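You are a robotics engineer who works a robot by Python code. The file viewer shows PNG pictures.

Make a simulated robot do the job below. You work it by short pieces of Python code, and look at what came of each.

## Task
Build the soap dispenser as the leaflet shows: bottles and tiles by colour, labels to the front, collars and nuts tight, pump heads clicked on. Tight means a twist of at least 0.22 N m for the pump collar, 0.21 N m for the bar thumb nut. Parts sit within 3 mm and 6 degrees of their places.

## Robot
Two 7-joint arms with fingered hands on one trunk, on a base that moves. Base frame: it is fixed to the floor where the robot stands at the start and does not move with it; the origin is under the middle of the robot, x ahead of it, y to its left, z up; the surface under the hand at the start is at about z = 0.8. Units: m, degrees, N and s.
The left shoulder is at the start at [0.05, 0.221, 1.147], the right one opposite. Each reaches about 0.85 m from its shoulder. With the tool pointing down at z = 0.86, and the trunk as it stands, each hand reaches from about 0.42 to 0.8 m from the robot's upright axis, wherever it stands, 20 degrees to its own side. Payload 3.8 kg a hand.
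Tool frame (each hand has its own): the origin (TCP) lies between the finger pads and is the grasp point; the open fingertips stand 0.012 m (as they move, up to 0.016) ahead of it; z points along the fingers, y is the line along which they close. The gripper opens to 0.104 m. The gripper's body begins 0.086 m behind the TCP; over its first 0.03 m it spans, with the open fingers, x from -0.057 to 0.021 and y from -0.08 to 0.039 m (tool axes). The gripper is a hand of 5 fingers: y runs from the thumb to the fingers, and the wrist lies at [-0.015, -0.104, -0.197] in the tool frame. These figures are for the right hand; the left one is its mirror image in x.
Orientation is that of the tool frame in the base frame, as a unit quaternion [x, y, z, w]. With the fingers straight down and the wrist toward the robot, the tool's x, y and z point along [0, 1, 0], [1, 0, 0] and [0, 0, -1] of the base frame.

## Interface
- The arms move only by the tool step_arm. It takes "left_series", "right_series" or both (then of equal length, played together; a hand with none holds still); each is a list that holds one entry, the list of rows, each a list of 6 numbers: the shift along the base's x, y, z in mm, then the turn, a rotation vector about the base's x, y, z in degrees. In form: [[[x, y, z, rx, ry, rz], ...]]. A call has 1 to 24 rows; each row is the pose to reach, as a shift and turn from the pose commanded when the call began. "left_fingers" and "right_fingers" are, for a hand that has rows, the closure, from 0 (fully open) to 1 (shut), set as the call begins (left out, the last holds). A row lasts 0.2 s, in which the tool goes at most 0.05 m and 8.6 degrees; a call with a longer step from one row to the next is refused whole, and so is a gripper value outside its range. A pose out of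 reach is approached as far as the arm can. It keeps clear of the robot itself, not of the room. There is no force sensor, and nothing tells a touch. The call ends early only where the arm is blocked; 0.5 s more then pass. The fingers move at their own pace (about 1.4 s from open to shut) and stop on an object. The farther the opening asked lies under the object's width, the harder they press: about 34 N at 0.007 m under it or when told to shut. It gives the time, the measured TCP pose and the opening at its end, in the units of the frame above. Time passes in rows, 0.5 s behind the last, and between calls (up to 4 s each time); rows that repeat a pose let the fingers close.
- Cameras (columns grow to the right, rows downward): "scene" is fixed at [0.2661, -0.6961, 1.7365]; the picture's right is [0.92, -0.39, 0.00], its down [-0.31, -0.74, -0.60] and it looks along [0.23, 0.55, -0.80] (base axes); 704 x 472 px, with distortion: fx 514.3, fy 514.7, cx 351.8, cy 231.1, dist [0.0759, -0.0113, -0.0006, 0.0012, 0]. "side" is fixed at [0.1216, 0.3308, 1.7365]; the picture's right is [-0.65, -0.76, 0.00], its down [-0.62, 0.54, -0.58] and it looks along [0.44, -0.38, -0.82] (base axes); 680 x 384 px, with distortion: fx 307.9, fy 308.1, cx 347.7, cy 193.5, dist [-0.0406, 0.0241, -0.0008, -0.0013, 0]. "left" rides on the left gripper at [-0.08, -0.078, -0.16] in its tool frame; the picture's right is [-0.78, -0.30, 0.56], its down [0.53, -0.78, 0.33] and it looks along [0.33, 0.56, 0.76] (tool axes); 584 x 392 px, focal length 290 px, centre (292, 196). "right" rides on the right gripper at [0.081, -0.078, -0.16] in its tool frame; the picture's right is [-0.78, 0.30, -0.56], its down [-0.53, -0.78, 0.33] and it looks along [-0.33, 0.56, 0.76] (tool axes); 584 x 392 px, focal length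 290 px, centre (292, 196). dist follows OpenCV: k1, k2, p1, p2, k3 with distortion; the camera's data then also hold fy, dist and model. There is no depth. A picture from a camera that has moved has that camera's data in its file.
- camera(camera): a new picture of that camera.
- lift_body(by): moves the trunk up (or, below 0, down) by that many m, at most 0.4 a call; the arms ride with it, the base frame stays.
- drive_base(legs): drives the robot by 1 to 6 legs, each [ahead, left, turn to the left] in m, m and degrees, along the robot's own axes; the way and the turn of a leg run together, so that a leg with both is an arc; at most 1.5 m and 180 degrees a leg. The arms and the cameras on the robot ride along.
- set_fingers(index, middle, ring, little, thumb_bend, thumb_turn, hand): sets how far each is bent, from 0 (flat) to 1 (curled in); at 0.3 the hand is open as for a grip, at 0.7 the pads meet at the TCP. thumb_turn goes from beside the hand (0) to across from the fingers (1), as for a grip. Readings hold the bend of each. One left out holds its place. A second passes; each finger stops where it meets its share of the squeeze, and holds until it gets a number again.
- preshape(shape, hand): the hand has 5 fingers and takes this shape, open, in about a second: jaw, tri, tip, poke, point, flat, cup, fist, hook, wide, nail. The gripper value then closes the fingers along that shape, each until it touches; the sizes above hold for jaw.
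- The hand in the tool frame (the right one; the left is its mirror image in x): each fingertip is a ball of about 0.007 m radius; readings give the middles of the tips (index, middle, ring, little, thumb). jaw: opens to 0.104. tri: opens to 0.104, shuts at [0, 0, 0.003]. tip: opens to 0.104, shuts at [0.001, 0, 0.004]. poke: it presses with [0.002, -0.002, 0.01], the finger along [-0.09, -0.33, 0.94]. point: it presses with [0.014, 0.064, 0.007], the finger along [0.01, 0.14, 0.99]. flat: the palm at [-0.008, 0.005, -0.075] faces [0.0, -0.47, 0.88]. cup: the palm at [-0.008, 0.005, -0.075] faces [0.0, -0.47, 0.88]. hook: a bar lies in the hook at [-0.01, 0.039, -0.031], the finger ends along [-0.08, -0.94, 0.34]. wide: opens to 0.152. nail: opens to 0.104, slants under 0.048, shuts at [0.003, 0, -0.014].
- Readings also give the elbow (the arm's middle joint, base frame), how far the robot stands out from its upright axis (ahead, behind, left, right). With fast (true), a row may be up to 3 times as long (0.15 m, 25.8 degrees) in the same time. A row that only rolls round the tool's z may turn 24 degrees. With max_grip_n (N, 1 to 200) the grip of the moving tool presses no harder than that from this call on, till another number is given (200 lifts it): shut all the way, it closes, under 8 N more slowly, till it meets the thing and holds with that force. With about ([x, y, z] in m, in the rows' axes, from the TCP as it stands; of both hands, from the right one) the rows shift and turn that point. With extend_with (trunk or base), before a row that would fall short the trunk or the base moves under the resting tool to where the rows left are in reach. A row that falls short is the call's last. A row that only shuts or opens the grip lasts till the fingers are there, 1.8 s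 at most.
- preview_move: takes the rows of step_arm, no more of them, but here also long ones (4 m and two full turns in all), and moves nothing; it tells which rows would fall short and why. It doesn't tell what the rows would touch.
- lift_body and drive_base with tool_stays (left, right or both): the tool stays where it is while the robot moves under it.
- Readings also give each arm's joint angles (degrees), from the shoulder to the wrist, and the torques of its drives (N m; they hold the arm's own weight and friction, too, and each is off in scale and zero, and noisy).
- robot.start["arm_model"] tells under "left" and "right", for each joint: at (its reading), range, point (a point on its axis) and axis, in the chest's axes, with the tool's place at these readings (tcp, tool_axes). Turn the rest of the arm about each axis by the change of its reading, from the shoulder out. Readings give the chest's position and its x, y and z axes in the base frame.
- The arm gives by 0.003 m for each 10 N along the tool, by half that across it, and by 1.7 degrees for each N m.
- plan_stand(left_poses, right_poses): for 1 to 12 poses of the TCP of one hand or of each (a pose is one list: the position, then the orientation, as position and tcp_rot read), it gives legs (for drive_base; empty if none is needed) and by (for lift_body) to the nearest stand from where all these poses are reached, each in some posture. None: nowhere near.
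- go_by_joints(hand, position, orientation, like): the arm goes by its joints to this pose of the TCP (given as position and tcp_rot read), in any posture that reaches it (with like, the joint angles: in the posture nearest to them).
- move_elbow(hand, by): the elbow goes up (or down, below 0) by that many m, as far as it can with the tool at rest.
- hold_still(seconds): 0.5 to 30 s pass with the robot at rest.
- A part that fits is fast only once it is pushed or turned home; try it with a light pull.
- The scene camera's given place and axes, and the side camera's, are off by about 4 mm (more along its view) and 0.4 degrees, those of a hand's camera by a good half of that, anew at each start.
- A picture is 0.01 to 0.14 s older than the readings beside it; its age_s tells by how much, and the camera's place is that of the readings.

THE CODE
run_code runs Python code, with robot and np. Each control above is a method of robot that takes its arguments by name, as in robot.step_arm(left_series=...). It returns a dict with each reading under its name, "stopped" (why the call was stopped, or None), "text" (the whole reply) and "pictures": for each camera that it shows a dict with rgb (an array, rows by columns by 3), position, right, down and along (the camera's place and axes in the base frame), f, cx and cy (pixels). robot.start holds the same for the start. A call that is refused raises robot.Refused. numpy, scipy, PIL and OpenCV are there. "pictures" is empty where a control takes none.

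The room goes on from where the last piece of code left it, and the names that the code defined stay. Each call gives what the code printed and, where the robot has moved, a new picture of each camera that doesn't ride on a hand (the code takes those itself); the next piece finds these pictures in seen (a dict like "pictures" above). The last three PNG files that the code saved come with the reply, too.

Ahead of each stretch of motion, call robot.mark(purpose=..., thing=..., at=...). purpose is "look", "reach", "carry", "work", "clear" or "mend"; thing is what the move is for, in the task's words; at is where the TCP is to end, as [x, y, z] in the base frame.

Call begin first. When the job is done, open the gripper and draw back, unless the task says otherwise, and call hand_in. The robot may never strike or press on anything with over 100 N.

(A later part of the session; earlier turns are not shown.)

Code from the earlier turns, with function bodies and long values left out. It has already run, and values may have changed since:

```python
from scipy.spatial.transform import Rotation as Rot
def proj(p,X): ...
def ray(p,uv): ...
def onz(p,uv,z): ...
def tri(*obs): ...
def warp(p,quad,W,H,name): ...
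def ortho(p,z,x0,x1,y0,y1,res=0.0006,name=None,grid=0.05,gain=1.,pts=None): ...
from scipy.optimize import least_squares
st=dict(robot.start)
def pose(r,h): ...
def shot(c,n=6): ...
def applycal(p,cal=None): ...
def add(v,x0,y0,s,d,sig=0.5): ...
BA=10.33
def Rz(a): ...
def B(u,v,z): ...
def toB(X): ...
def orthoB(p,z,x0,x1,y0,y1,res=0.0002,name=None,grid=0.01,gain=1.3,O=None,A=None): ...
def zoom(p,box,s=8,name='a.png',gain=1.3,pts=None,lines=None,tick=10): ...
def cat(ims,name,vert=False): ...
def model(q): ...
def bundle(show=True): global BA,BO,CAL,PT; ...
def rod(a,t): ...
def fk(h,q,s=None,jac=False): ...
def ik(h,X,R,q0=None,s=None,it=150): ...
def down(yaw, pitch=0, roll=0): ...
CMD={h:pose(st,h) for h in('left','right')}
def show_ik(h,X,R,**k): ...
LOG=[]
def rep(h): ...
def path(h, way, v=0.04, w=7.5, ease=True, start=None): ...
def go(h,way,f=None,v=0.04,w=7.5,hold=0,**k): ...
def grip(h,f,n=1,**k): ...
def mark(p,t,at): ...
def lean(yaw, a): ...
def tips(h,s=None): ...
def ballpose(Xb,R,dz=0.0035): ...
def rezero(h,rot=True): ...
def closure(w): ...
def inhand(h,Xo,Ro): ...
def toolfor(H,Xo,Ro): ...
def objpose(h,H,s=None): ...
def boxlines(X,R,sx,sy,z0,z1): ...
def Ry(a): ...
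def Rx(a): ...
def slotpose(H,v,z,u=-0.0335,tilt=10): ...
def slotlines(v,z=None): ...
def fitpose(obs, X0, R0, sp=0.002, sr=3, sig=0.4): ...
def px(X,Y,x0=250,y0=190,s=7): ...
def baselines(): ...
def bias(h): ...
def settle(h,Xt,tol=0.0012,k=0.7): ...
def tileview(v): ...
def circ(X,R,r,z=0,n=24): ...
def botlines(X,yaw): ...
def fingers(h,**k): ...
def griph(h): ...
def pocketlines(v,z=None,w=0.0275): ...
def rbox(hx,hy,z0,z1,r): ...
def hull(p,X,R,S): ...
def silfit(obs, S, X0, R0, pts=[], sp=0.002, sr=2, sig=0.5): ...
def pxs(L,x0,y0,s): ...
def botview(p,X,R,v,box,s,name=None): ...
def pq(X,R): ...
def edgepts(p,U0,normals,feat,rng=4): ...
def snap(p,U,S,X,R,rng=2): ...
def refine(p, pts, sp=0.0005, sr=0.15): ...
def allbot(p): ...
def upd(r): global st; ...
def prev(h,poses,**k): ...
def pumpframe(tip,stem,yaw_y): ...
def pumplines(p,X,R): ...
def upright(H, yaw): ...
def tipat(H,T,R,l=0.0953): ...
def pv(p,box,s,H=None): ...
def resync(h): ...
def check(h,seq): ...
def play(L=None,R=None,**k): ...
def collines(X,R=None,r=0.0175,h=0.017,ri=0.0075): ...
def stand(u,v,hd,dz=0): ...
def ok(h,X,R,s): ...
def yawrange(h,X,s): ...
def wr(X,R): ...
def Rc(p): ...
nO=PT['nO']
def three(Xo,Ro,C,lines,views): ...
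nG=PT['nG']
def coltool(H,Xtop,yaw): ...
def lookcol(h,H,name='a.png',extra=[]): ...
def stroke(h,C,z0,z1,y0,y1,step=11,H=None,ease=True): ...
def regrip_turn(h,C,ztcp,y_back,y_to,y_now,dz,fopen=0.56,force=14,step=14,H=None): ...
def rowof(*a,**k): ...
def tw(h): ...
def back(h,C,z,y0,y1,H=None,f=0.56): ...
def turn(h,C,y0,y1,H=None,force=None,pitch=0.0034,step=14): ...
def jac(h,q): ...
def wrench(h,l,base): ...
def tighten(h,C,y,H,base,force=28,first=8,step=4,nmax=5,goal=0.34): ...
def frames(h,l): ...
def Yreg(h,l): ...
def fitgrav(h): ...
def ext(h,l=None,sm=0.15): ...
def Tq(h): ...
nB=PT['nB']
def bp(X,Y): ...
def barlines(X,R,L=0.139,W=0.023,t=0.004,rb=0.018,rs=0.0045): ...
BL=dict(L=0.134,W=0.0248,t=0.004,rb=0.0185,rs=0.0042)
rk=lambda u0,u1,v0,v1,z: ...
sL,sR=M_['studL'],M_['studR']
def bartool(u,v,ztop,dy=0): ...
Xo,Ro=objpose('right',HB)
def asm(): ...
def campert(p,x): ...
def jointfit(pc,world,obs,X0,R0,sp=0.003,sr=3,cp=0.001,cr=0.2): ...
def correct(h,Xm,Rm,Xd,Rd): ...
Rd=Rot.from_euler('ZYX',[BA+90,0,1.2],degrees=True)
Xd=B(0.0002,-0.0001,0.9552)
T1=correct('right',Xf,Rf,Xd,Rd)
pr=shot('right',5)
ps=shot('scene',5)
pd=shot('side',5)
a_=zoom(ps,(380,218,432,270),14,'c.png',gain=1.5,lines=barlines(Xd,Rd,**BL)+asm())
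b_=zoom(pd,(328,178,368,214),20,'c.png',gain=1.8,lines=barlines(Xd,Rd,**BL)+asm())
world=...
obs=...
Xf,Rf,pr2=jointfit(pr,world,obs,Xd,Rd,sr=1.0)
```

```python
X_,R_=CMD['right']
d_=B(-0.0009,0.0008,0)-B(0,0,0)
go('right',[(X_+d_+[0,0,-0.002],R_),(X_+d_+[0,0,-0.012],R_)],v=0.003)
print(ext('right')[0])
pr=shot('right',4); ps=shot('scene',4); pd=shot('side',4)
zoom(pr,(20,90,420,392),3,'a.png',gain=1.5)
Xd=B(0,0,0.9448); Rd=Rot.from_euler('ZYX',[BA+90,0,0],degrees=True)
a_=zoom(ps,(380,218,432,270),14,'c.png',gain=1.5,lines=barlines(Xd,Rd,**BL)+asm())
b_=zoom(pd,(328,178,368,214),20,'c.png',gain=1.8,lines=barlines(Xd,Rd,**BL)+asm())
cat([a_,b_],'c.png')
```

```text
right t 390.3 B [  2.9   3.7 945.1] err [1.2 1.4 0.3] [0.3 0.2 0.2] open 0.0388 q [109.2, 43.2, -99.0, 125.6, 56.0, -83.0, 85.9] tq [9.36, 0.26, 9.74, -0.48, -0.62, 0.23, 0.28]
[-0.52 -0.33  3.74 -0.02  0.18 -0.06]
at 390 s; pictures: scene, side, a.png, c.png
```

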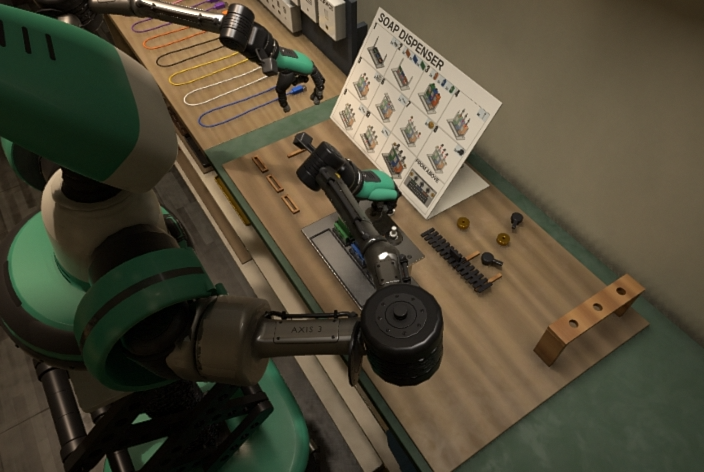

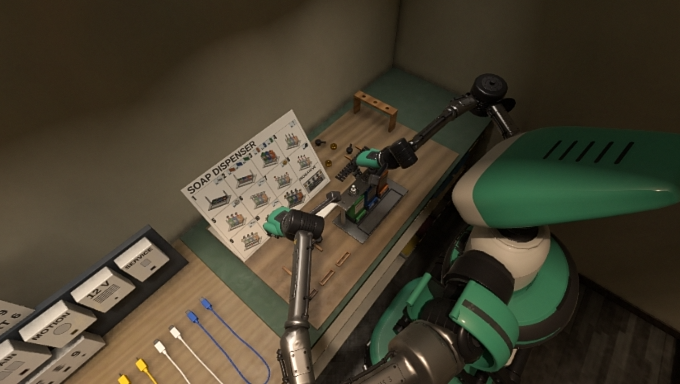

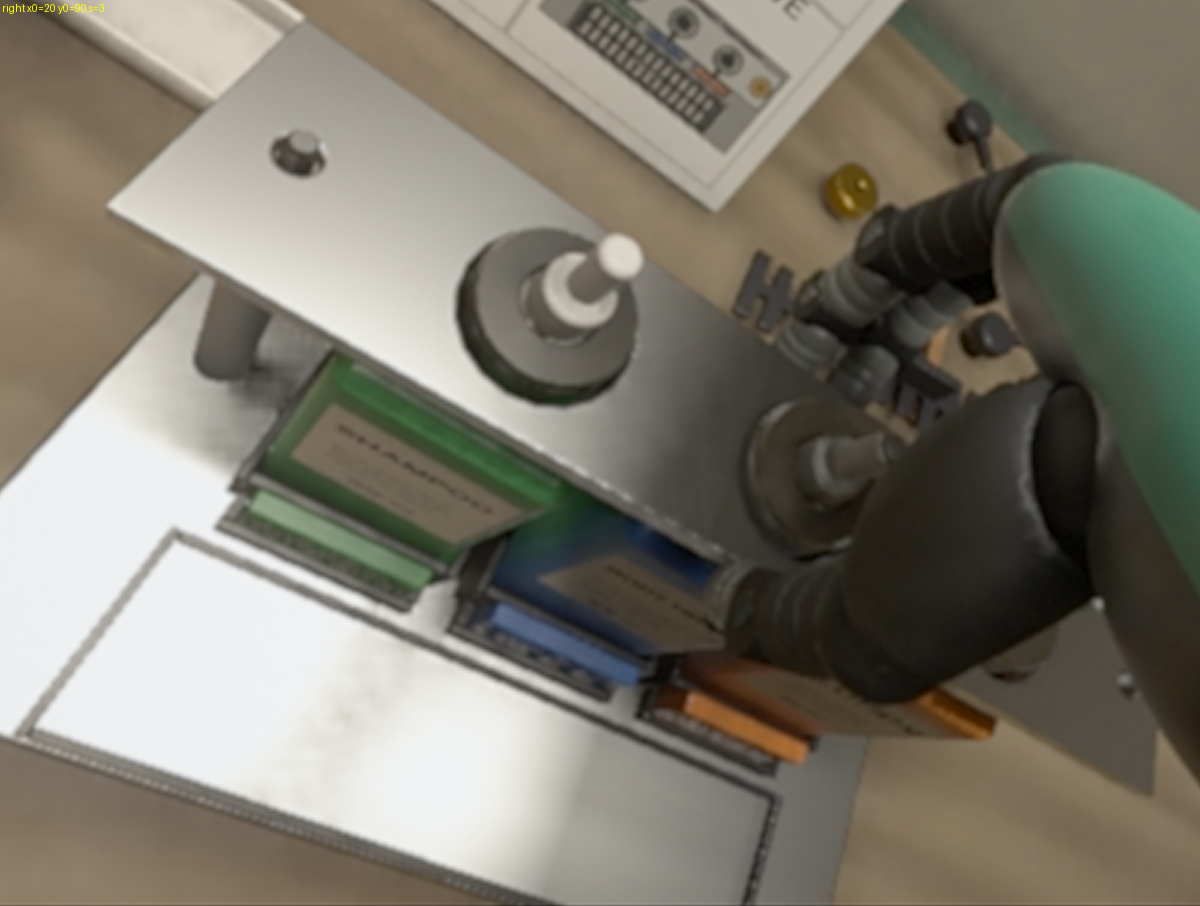

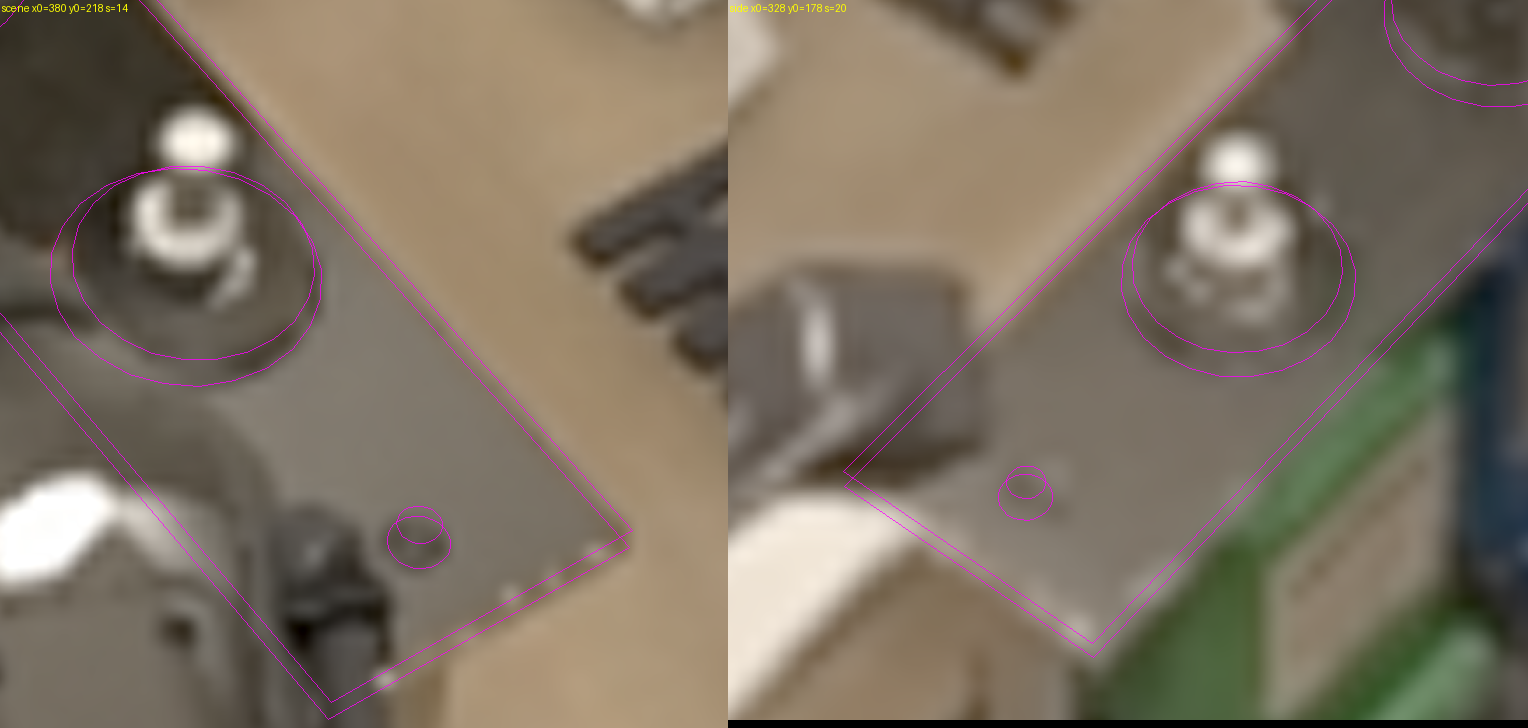

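```python
X_,R_=CMD['right']
go('right',[(X_+[0,0,-0.0145],R_)],v=0.004)
print(ext('right')[0])
pr=shot('right',4); ps=shot('scene',4); pd=shot('side',4)
zoom(pr,(20,90,420,392),3,'a.png',gain=1.5)
Xd=B(0,0,0.930)
a_=zoom(ps,(380,218,432,270),14,'c.png',gain=1.5,lines=barlines(Xd,Rd,**BL)+asm())
b_=zoom(pd,(328,178,368,214),20,'c.png',gain=1.8,lines=barlines(Xd,Rd,**BL)+asm())
cat([a_,b_],'c.png')
```

```text
right t 391.6 B [  3.3   2.7 935.6] err [1.8 0.5 5.3] [ 0.4 -0.5  0.3] open 0.04 q [108.1, 42.8, -100.7, 125.5, 53.4, -81.8, 87.2] tq [5.67, -0.55, 4.59, 1.69, 0.49, 0.34, 0.27]
[-1.6   0.58 -9.01  0.02 -0.2  -0.1 ]
at 392 s; pictures: scene, side, a.png, c.png
```

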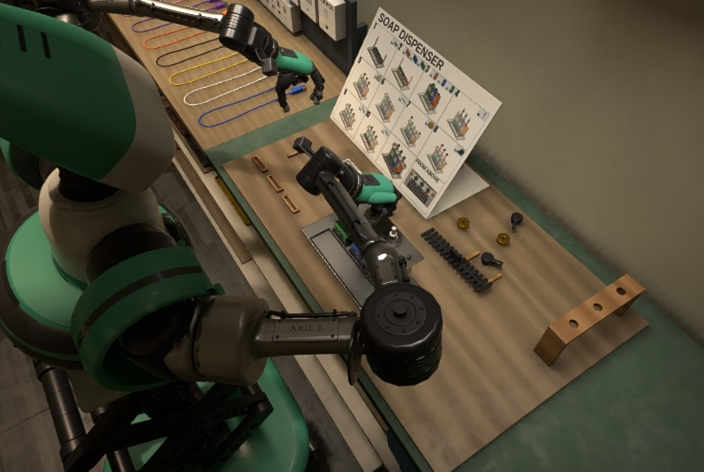

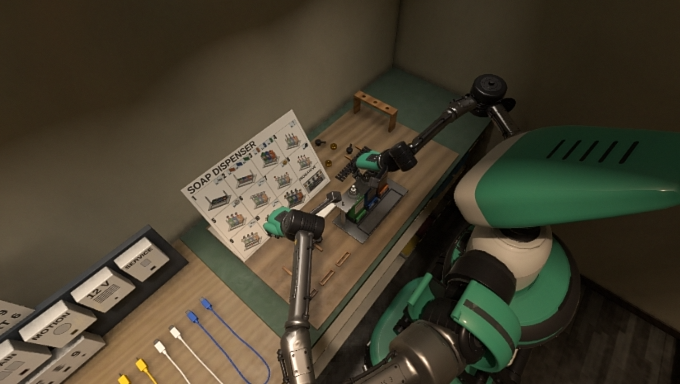

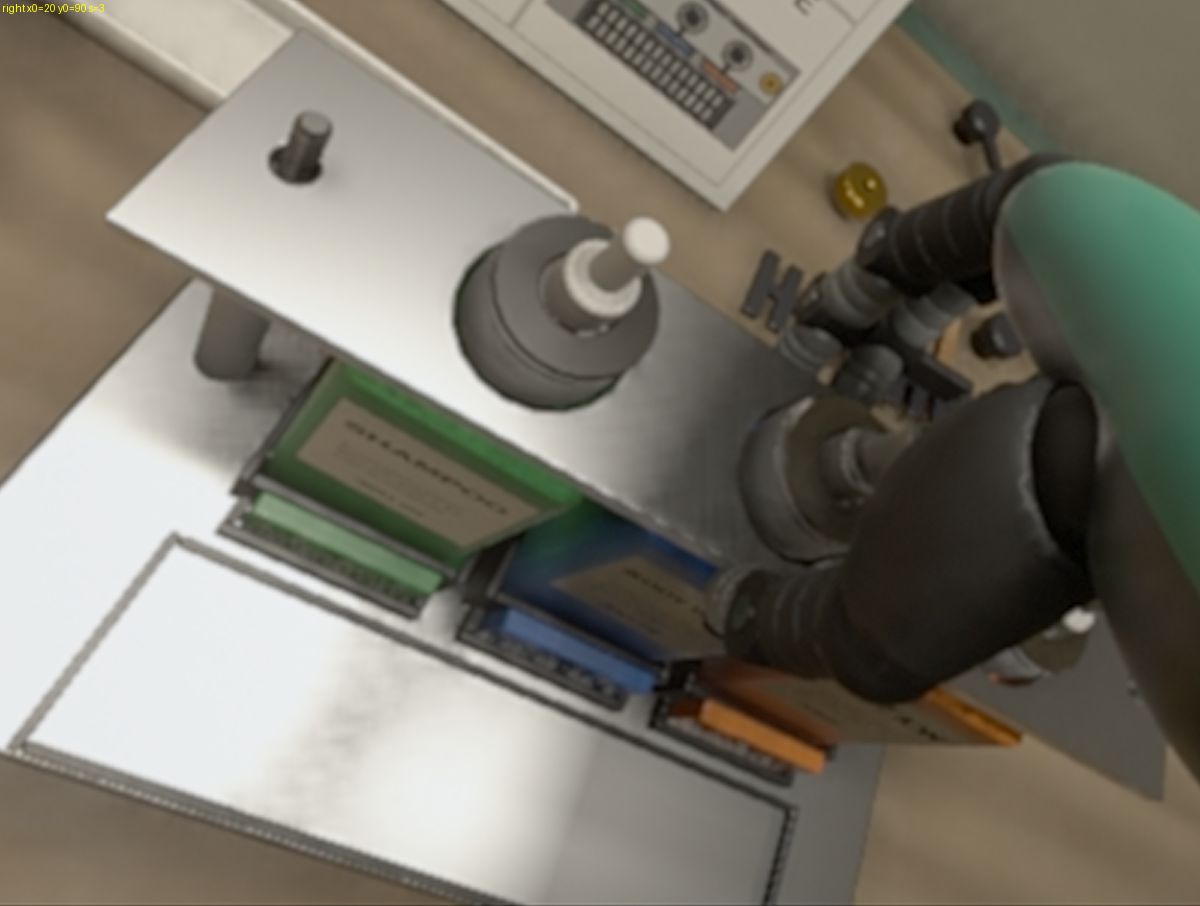

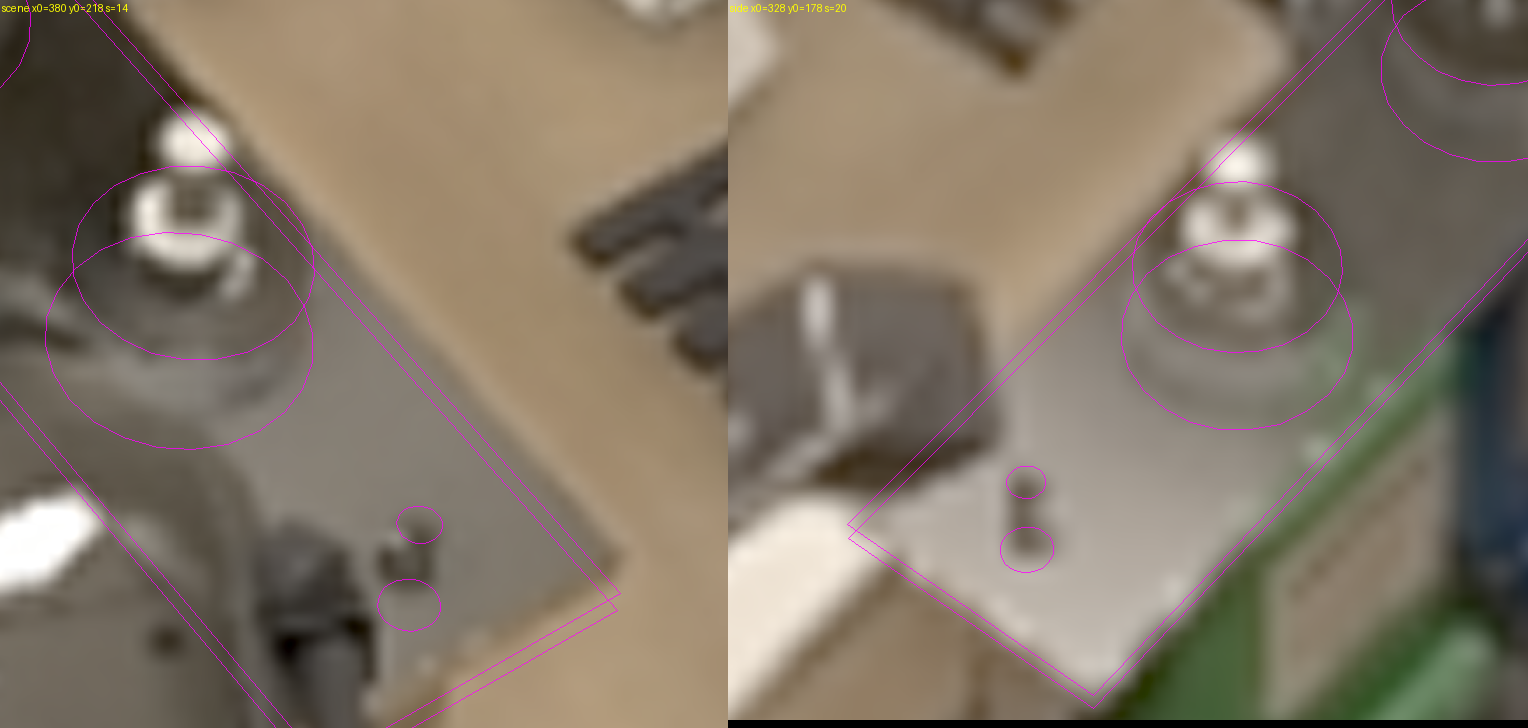

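```python
X_,R_=CMD['right']
mark('clear','bar',B(0.02,-0.03,1.0))
play(R=[(X_+[0,0,0.004],R_),(X_+[0,0,0.005],R_)],rf=0.42)
print(ext('right')[0])
pr=shot('right',4); ps=shot('scene',4); pd=shot('side',4)
zoom(pr,(20,90,420,392),3,'a.png',gain=1.5)
a_=zoom(ps,(380,218,432,270),14,'c.png',gain=1.5,lines=barlines(Xd,Rd,**BL)+asm())
b_=zoom(pd,(328,178,368,214),20,'c.png',gain=1.8,lines=barlines(Xd,Rd,**BL)+asm())
cat([a_,b_],'c.png')
```

```text
right t 392.4 B [  2.7   4.2 935.9] err [0.9 1.8 0.6] [ 0.2 -0.2  0.3] open 0.0497 q [108.1, 42.7, -100.5, 125.3, 54.0, -82.0, 87.0] tq [8.33, 0.12, 8.6, -0.07, -0.27, 0.23, 0.13]
[-0.49 -0.54  0.72 -0.03  0.23  0.08]
at 392 s; pictures: scene, side, a.png, c.png
```

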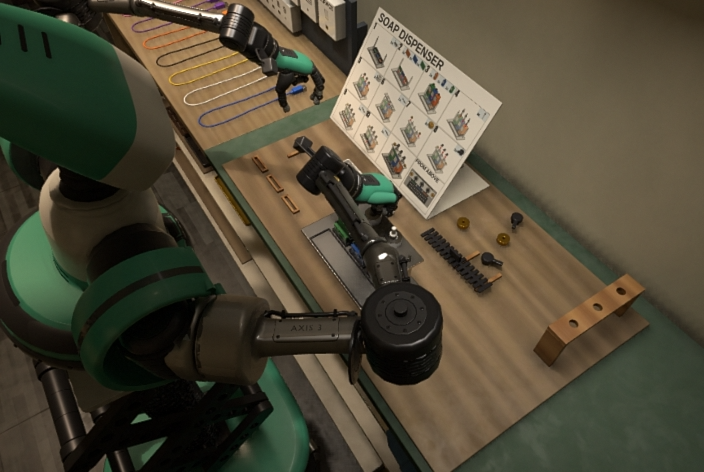

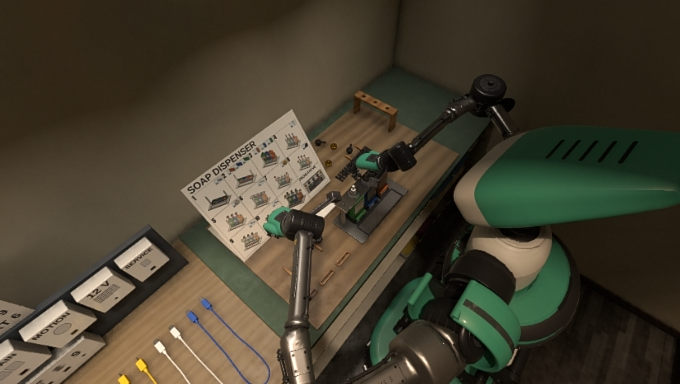

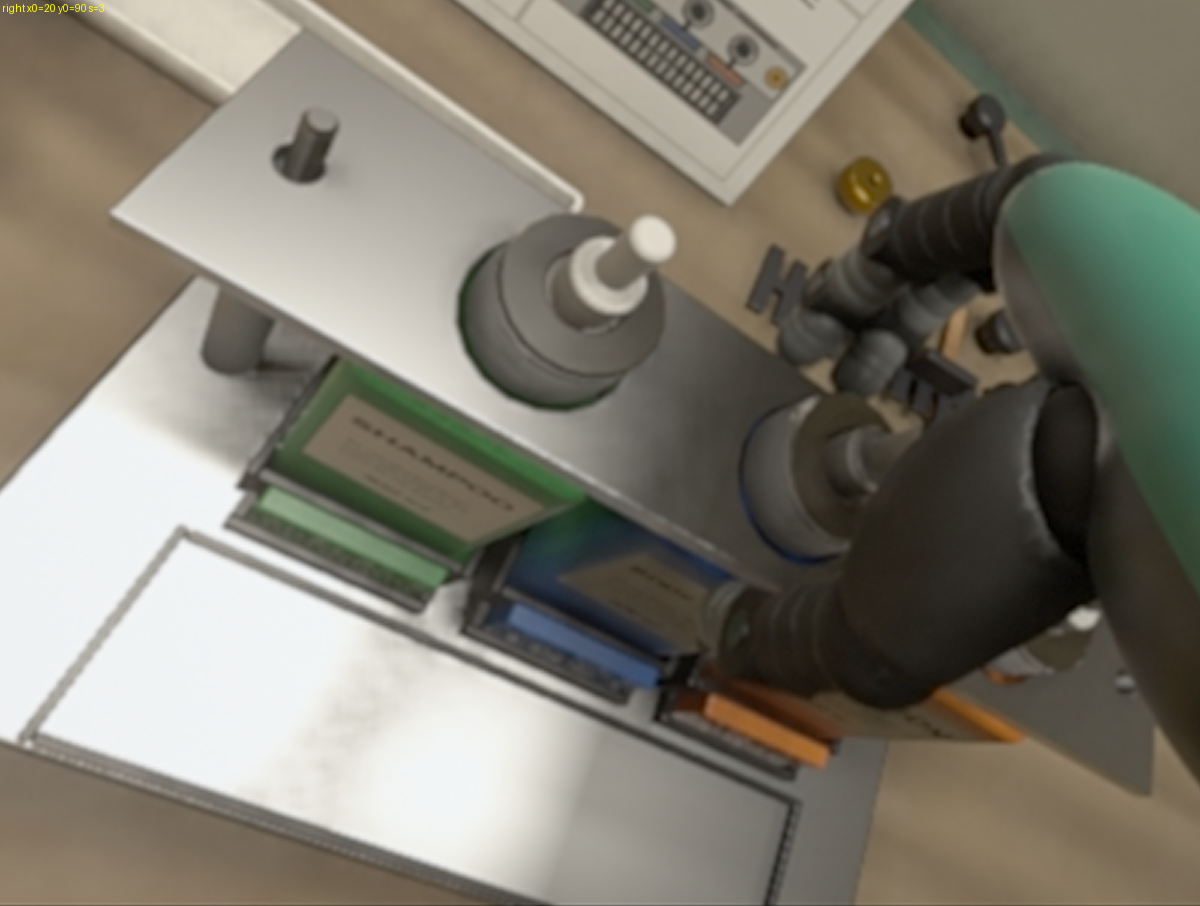

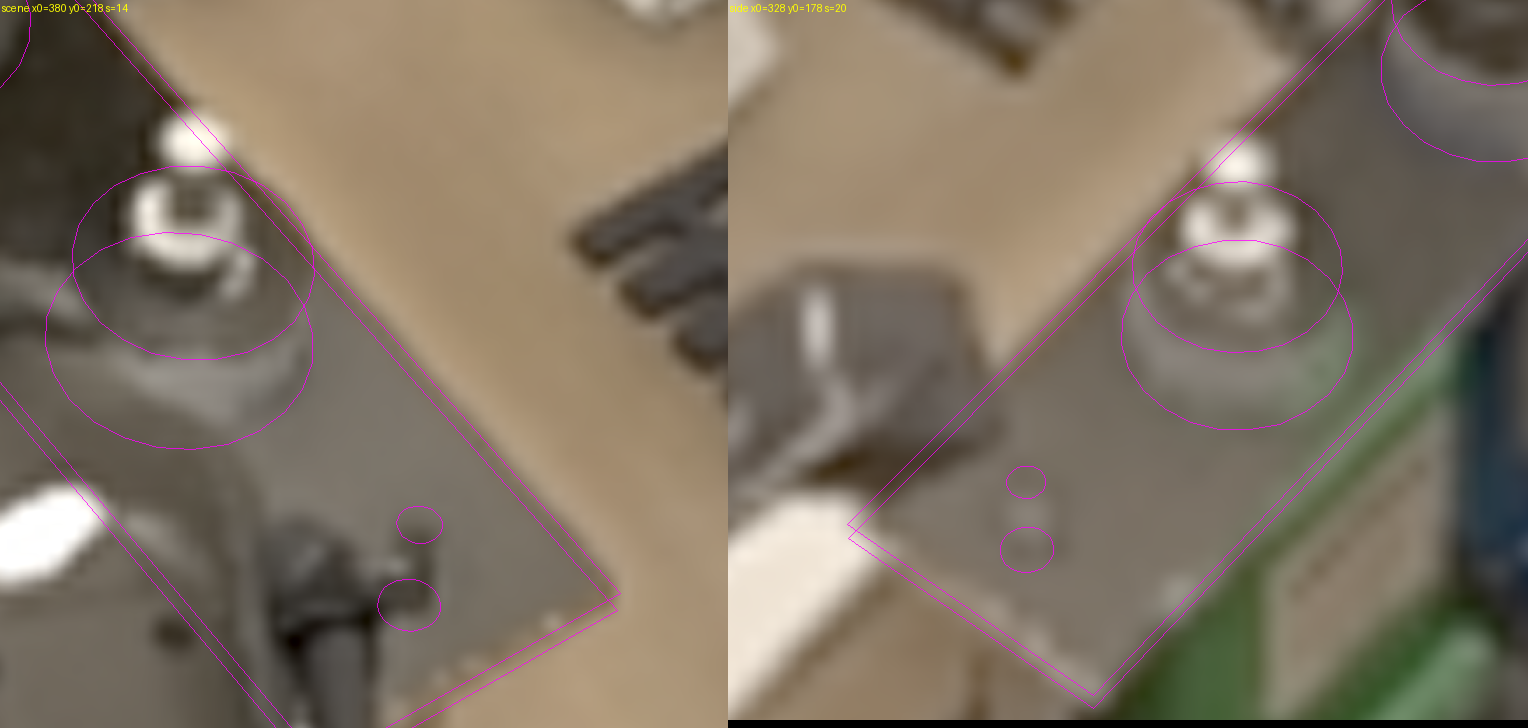

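```python
import inspect
ps=shot('scene',10); pd=shot('side',10); pr=shot('right',4); pl=shot('left',4)
zoom(ps,(0,0,704,472),2,'a.png',gain=1.2)
zoom(pd,(150,50,550,350),3.5,'b.png',gain=1.2)
cat([zoom(pr,(0,0,584,392),1.5,None),zoom(pl,(0,0,584,392),1.5,None)],'c.png')
rep('right');rep('left')
print(proj(ps,np.array([[0.7714,-0.1249,0.824],[0.830,-0.1967,0.824],[0.775,-0.23,0.829],[0.89,-0.16,0.829],[0.5352,0.1052,0.829]])))
print(proj(pd,np.array([[0.7714,-0.1249,0.824],[0.830,-0.1967,0.824],[0.775,-0.23,0.829],[0.89,-0.16,0.829],[0.5352,0.1052,0.829]])))
```

```text
right t 392.4 B [  2.7   4.2 935.9] err [0.9 1.8 0.6] [ 0.2 -0.2  0.3] open 0.0497 q [108.1, 42.7, -100.5, 125.3, 54.0, -82.0, 87.0] tq [8.33, 0.12, 8.6, -0.07, -0.27, 0.23, 0.13]
left t 392.4 B [  21.   311.2 1001.4] err [0.8 1.4 1.4] [0.3 0.2 0.1] open 0.0518 q [140.3, 69.9, -123.9, 124.3, 75.6, -62.5, 52.2] tq [11.76, -4.24, 7.31, -2.15, -0.49, 0.54, 0.09]
[[463.1537 222.0623]
 [503.6105 237.572 ]
 [490.5028 255.9353]
 [518.1754 215.7244]
 [327.7885 181.3894]]
[[328.4967 162.6679]
 [333.325  145.5878]
 [348.3686 148.3147]
 [317.0615 140.9299]
 [318.4348 238.371 ]]
at 392 s; pictures: a.png, b.png, c.png
```

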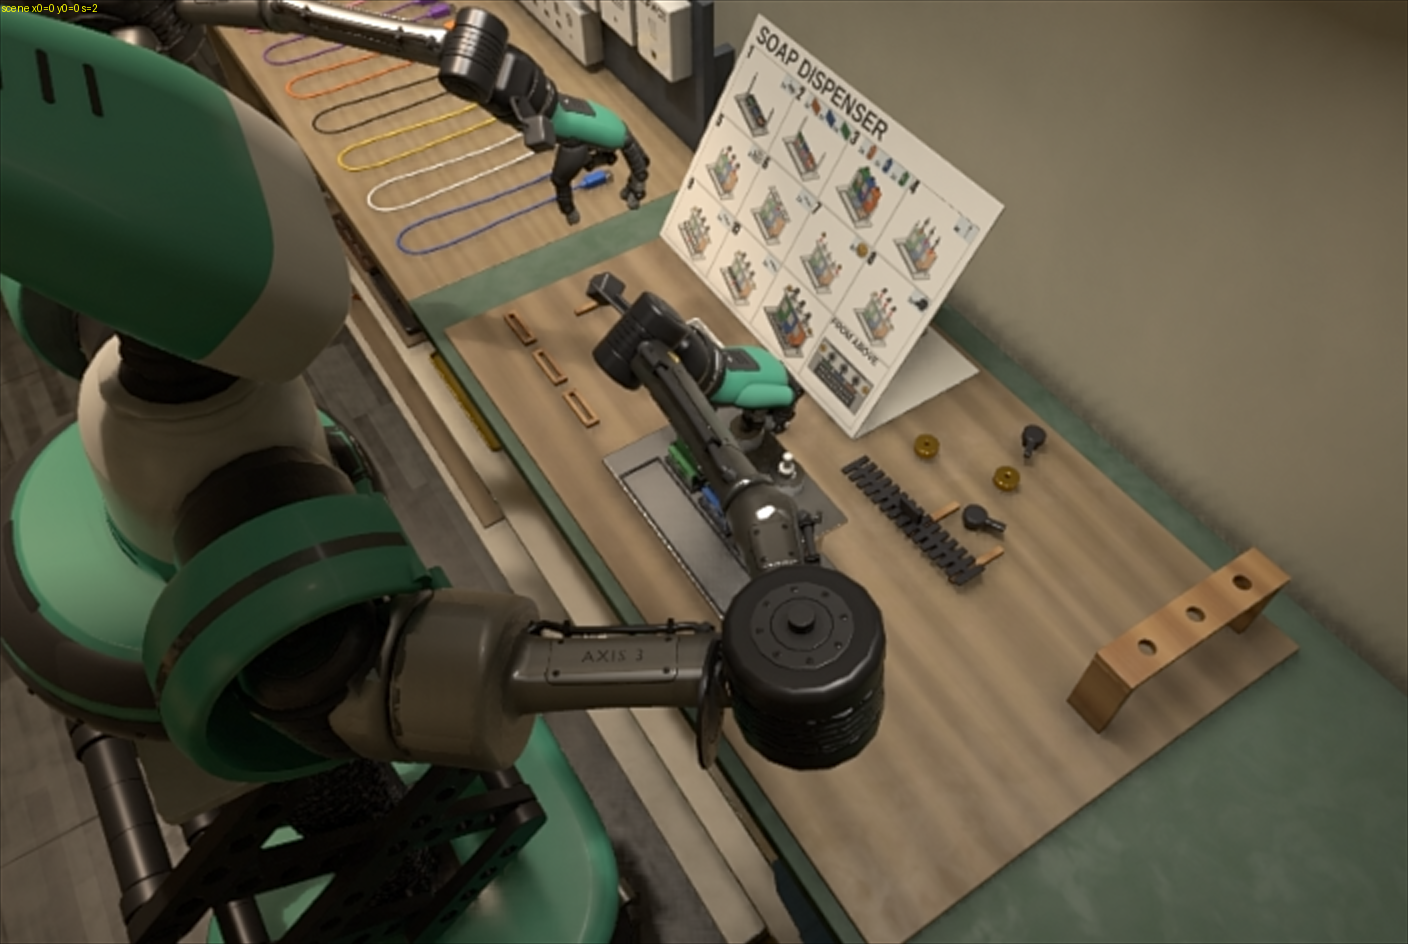

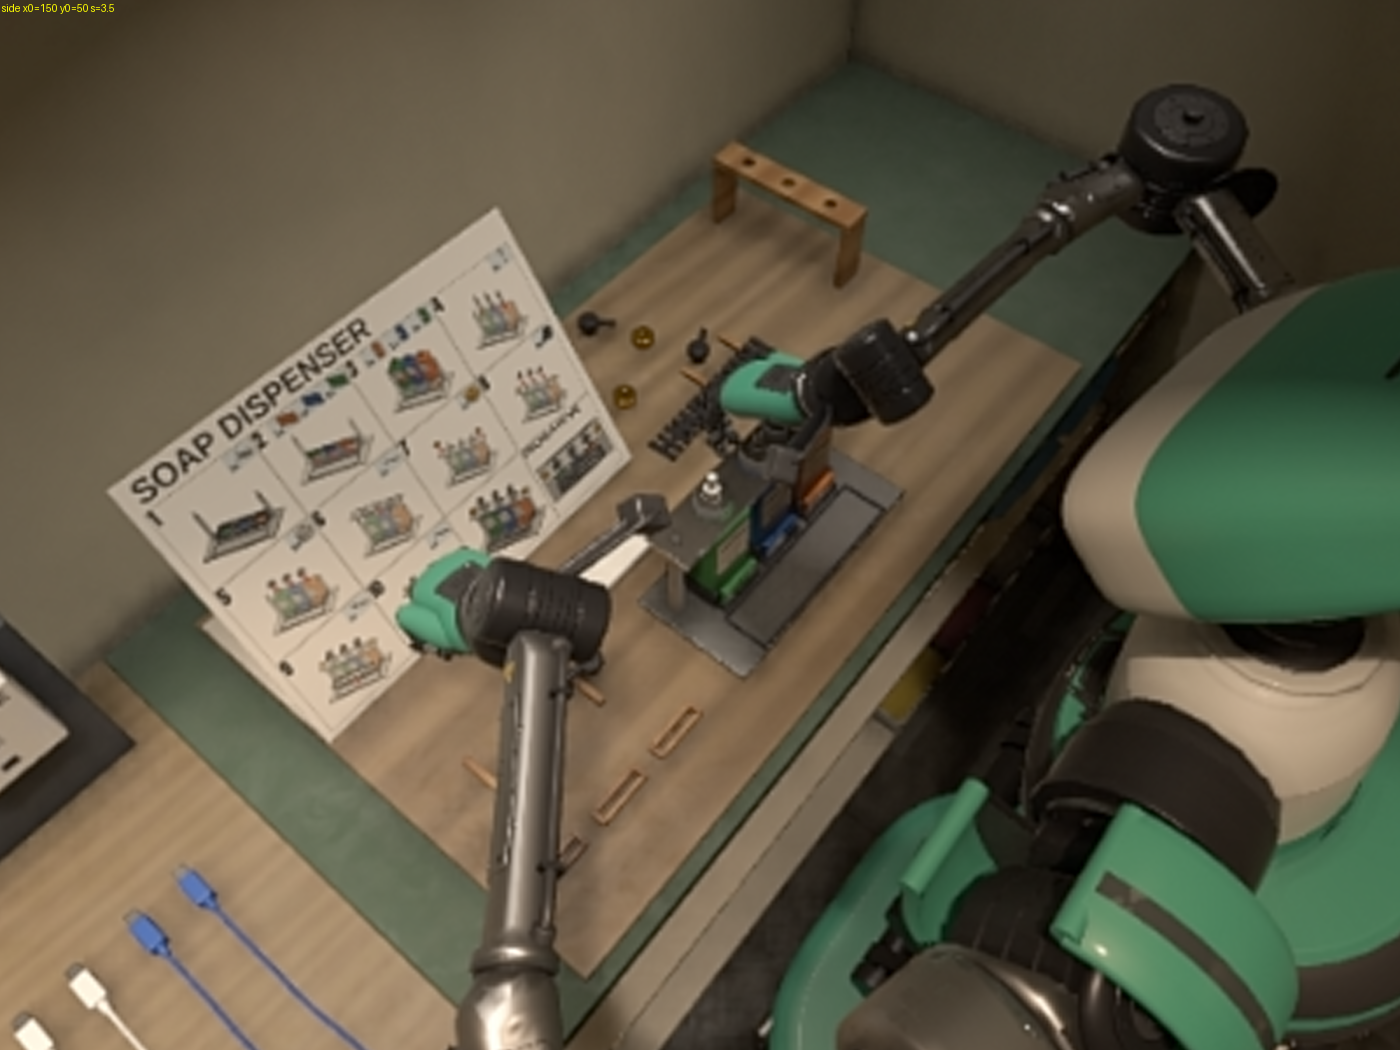

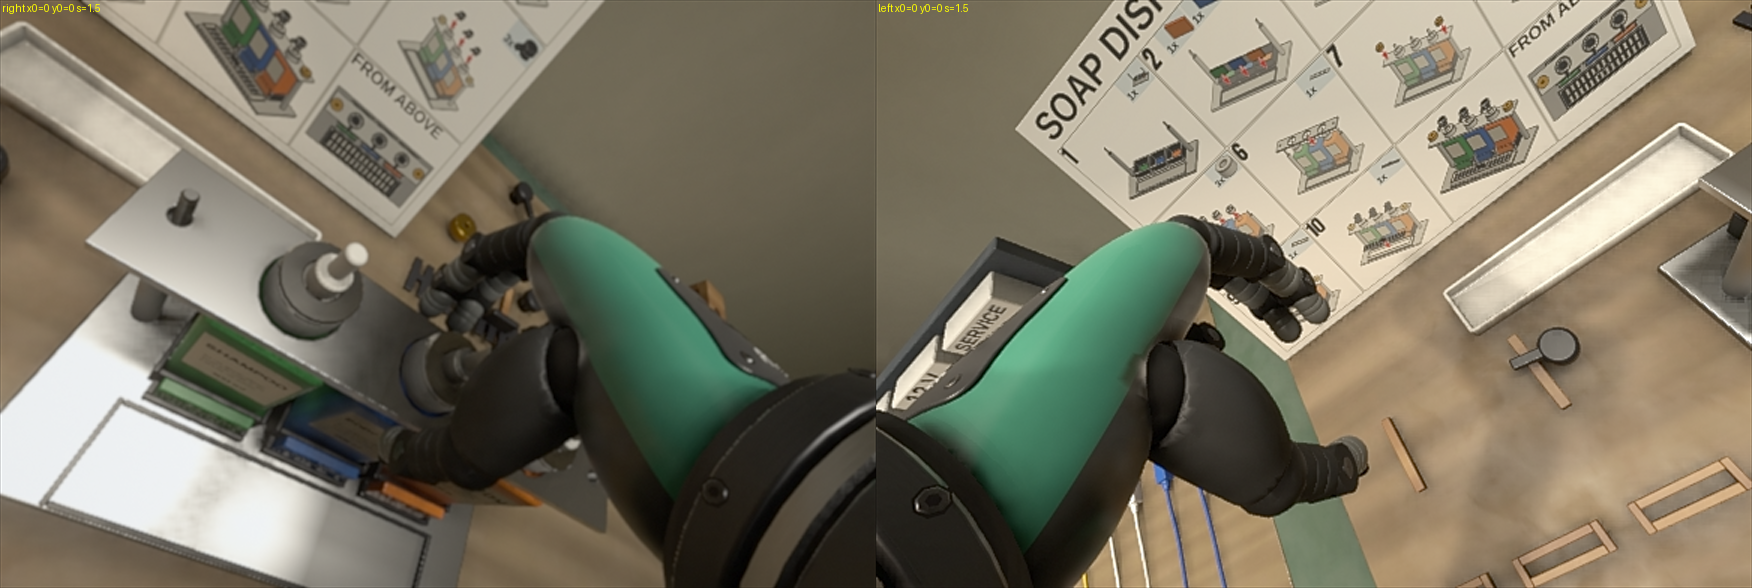

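```python
print(np.array(st['right_fingertips'])*1000)
print([k for k in st.keys()])
print(np.round(np.array([toB(x) for x in tips('right')])*1000,1))
print(LOG[-3:] if len(str(LOG[-3:]))<3000 else [str(l)[:300] for l in LOG[-3:]])
a=zoom(ps,(440,195,540,275),9,None,gain=1.4); b=zoom(pd,(305,125,365,180),13,None,gain=1.4); cat([a,b],'a.png')
```

```text
[[  6.9  29.4   3.9]
 [ -9.3  30.6   2.6]
 [-24.9  -4.8 -66.6]
 [-37.4  -6.1 -70.4]
 [  0.1 -34.5   2.9]]
['stopped', 't', 'left_position', 'left_tcp_rot', 'left_opening', 'left_shape', 'left_bend', 'left_fingertips', 'left_joint angles', 'left_joint torques', 'left_elbow', 'right_position', 'right_tcp_rot', 'right_opening', 'right_shape', 'right_bend', 'right_fingertips', 'right_joint angles', 'right_joint torques', 'right_elbow', 'trunk travel left (down, up)', 'robot x, y, heading', 'stands out', 'chest position', 'chest axes', "left joints allow a turn about the tool's z of", "right joints allow a turn about the tool's z of", 'short']
[[  32.2   10.6  932.6]
 [  33.2   -5.5  934.8]
 [  -4.6  -17.2 1003.5]
 [  -6.1  -29.4 1007.9]
 [ -31.7    4.3  931.8]]
["{'stopped': None, 't': 390.3, 'left_position': [0.5168, 0.1948, 1.0002], 'left_tcp_rot': [0.675, 0.738, 0.0, -0.003], 'left_opening': 0.0518, 'left_shape': 'tri', 'left_bend': [0.5, 0.5, 0.95, 0.96, 0.5, 1.0], 'left_fingertips': [[-0.0093, 0.0329, 0.0042], [0.0092, 0.0325, 0.0043], [0.0246, -0.0077,", "{'stopped': None, 't': 391.6, 'left_position': [0.516, 0.1946, 1.0015], 'left_tcp_rot': [0.675, 0.738, 0.001, -0.003], 'left_opening': 0.0518, 'left_shape': 'tri', 'left_bend': [0.5, 0.5, 0.95, 0.96, 0.5, 1.0], 'left_fingertips': [[-0.0093, 0.0329, 0.0042], [0.0092, 0.0325, 0.0043], [0.0246, -0.0077", "{'stopped': None, 't': 392.4, 'left_position': [0.5162, 0.195, 1.0014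], 'left_tcp_rot': [0.675, 0.738, 0.001, -0.003], 'left_opening': 0.0518, 'left_shape': 'tri', 'left_bend': [0.5, 0.5, 0.95, 0.96, 0.5, 1.0], 'left_fingertips': [[-0.0093, 0.0329, 0.0042], [0.0092, 0.0325, 0.0043], [0.0246, -0.0077"]
at 392 s; pictures: a.png
```

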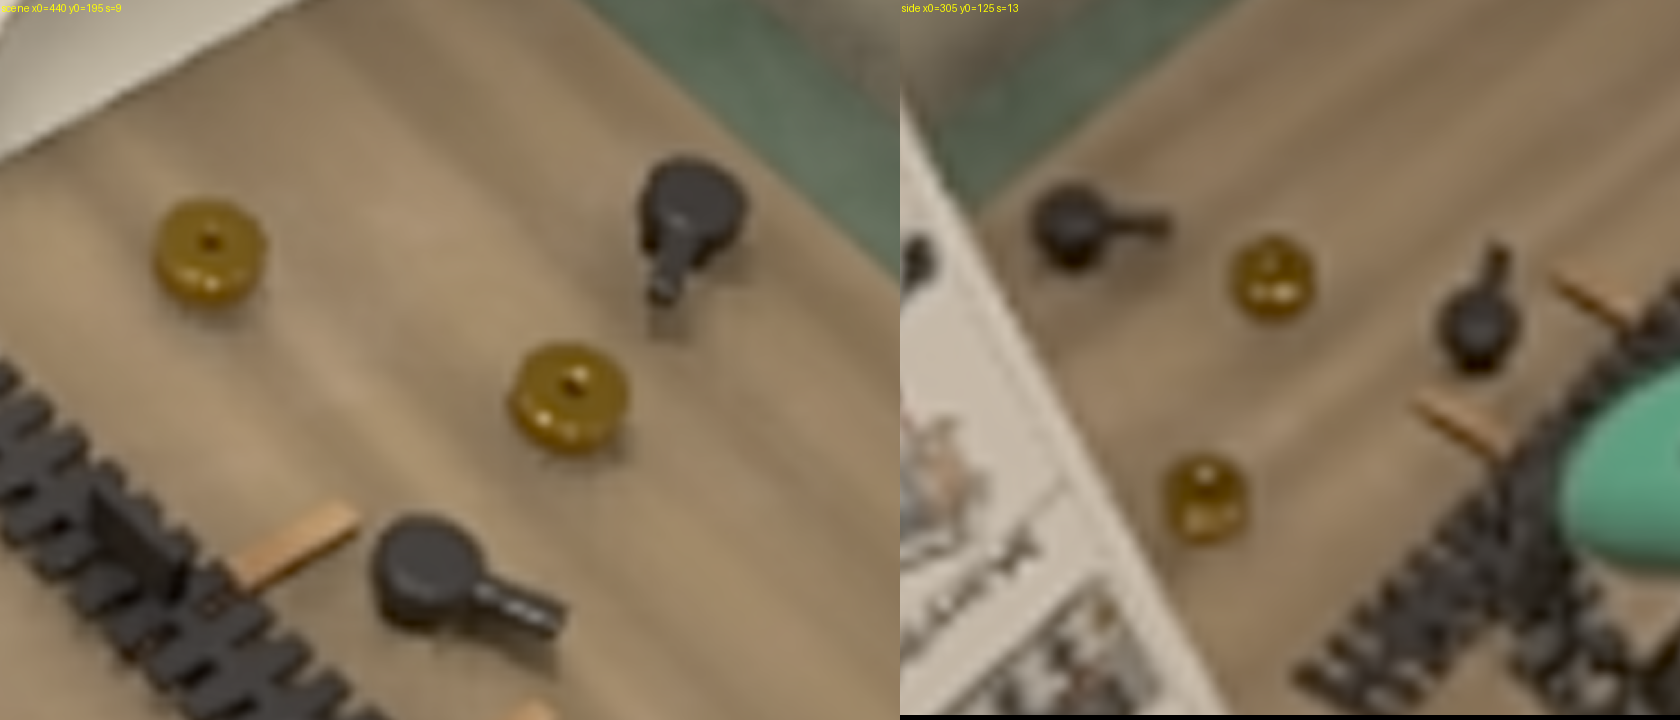

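```python
r=robot.camera(camera='right'); print([k for k in r.keys()]); print(r.get('right_opening'), r.get('right_fingertips'), r.get('t'))
for l in LOG[-6:]: print(l['t'],l['right_opening'],l['right_bend'],np.round(toB(np.array(l['right_position']))*1000,1))
```

```text
['stopped', 'text', 'taken', 'pictures']
None None None
384.5 0.0402 [0.54, 0.54, 1.0, 1.0, 0.55, 1.0] [ -71.6 -222.7  843.8]
388.0 0.0388 [0.54, 0.54, 1.0, 1.0, 0.55, 1.0] [  0.6   3.8 963.7]
388.9 0.0388 [0.54, 0.54, 1.0, 1.0, 0.55, 1.0] [  3.4   2.  956.3]
390.3 0.0388 [0.54, 0.54, 1.0, 1.0, 0.55, 1.0] [  2.9   3.7 945.1]
391.6 0.04 [0.55, 0.56, 1.0, 1.0, 0.55, 1.0] [  3.3   2.7 935.6]
392.4 0.0497 [0.52, 0.53, 1.0, 1.0, 0.5, 1.0] [  2.7   4.2 935.9]
at 392 s; pictures: none, as the robot has not moved
```

```python
T_=tips('right')
zoom(pr,(230,140,380,330),6,'a.png',gain=1.7,pts=[T_[0],T_[1],T_[4]])
n1,e1=tri((ps,px(211,240,440,195,9)),(pd,px(1207-900,484,305,125,13)));print(n1,e1,toB(n1))
n2,e2=tri((ps,px(573,385,440,195,9)),(pd,px(1273-900,268,305,125,13)));print(n2,e2,toB(n2))
print(onz(ps,px(211,240,440,195,9),0.823),onz(ps,px(573,385,440,195,9),0.823))
print(st["right joints allow a turn about the tool's z of"],st['trunk travel left (down, up)'])
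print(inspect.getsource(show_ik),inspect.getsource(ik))
```

```text
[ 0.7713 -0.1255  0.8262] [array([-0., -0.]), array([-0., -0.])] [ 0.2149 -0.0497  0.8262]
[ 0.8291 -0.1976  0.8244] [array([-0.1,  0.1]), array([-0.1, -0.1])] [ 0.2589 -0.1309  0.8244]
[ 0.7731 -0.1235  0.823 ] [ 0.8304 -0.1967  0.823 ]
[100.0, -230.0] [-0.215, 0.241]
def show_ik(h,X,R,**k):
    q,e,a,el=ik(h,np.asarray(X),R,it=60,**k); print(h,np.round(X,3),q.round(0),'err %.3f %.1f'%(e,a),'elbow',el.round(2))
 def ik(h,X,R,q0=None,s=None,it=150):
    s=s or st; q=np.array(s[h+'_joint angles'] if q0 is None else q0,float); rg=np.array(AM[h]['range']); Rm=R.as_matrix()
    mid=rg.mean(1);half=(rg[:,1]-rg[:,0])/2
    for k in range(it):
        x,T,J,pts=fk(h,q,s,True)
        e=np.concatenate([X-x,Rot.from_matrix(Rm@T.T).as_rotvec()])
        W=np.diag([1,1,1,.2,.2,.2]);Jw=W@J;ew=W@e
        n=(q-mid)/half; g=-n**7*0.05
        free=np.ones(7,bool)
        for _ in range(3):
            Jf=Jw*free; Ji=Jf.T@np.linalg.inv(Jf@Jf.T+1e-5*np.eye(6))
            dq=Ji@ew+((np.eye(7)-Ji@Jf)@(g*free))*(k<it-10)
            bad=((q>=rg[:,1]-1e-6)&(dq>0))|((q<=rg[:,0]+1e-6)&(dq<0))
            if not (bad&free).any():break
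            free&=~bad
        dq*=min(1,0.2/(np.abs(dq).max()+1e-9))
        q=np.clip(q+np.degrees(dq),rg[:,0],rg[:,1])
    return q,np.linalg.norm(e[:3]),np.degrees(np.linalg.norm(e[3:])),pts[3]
at 392 s; pictures: a.png
```

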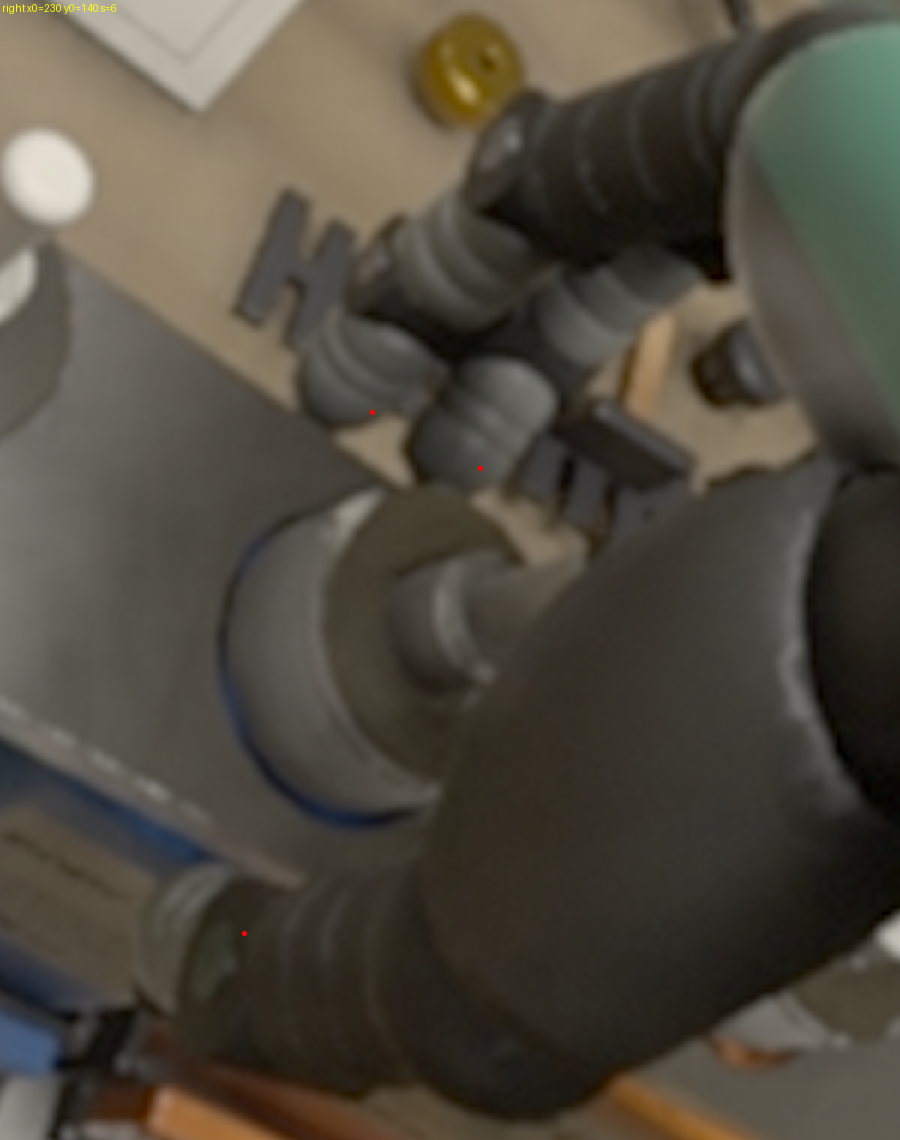

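```python
N1=np.array([0.7722,-0.1245,0.824]); N2=np.array([0.8298,-0.1971,0.824])
X0,R0=CMD['right']
mark('clear','bar',X0+[0,0,0.065])
w1=[(X0+[0,0,0.045],R0),(X0+[0.004,0,0.068],down(12))]
w2=[(B(0.06,-0.012,1.005),down(18)),(B(0.17,-0.045,0.94),down(32)),(np.r_[N1[:2],0.862],down(35))]
prev('right',w1+w2)
s=path('right',w1+w2,v=0.035)
k=next(i for i,(X,R) in enumerate(s) if X[2]>0.99)+1
print(len(s),k)
play(R=s[:k],rf=0.42)
mark('reach','bar thumb nut',np.r_[N1[:2],0.8235])
play(R=s[k:],rf=0.56)
pr=shot('right',4); ps=shot('scene',6); pd=shot('side',6)
def nutlines(X,R=None,r=0.014,h=0.013,ri=0.003):
    R=Rz(0) if R is None else R; return [circ(X,R,r),circ(X,R,r,-h),circ(X,R,ri)]
uv=proj(pr,N1); print(uv)
zoom(pr,(0,0,584,392),2,'b.png')
zoom(pr,(int(uv[0])-50,int(uv[1])-50,int(uv[0])+50,int(uv[1])+50),9,'a.png',gain=1.5,lines=nutlines(N1))
```

```text
every row is in reach
12 3
right t 393.6 B [  19.7   -2.5 1004.4] err [-0.3 -0.7  0.6] [ 0.1 -0.1  0. ] open 0.0616 q [112.9, 46.4, -93.5, 120.9, 66.4, -79.3, 74.4] tq [8.89, -0.11, 9.64, -1.03, -0.47, 0.54, 0.29]
right t 395.8 B [217.6 -48.5 862.1] err [1.6 0.6 0.1] [ 0.1 -0.1 -0.3] open 0.0454 q [92.9, 32.1, -94.0, 67.2, 78.8, -45.4, 15.7] tq [13.59, 1.66, 8.91, 1.34, -0.06, 1.17, 0.26]
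[258.4627 256.4447]
at 396 s; pictures: scene, side, b.png, a.png
```

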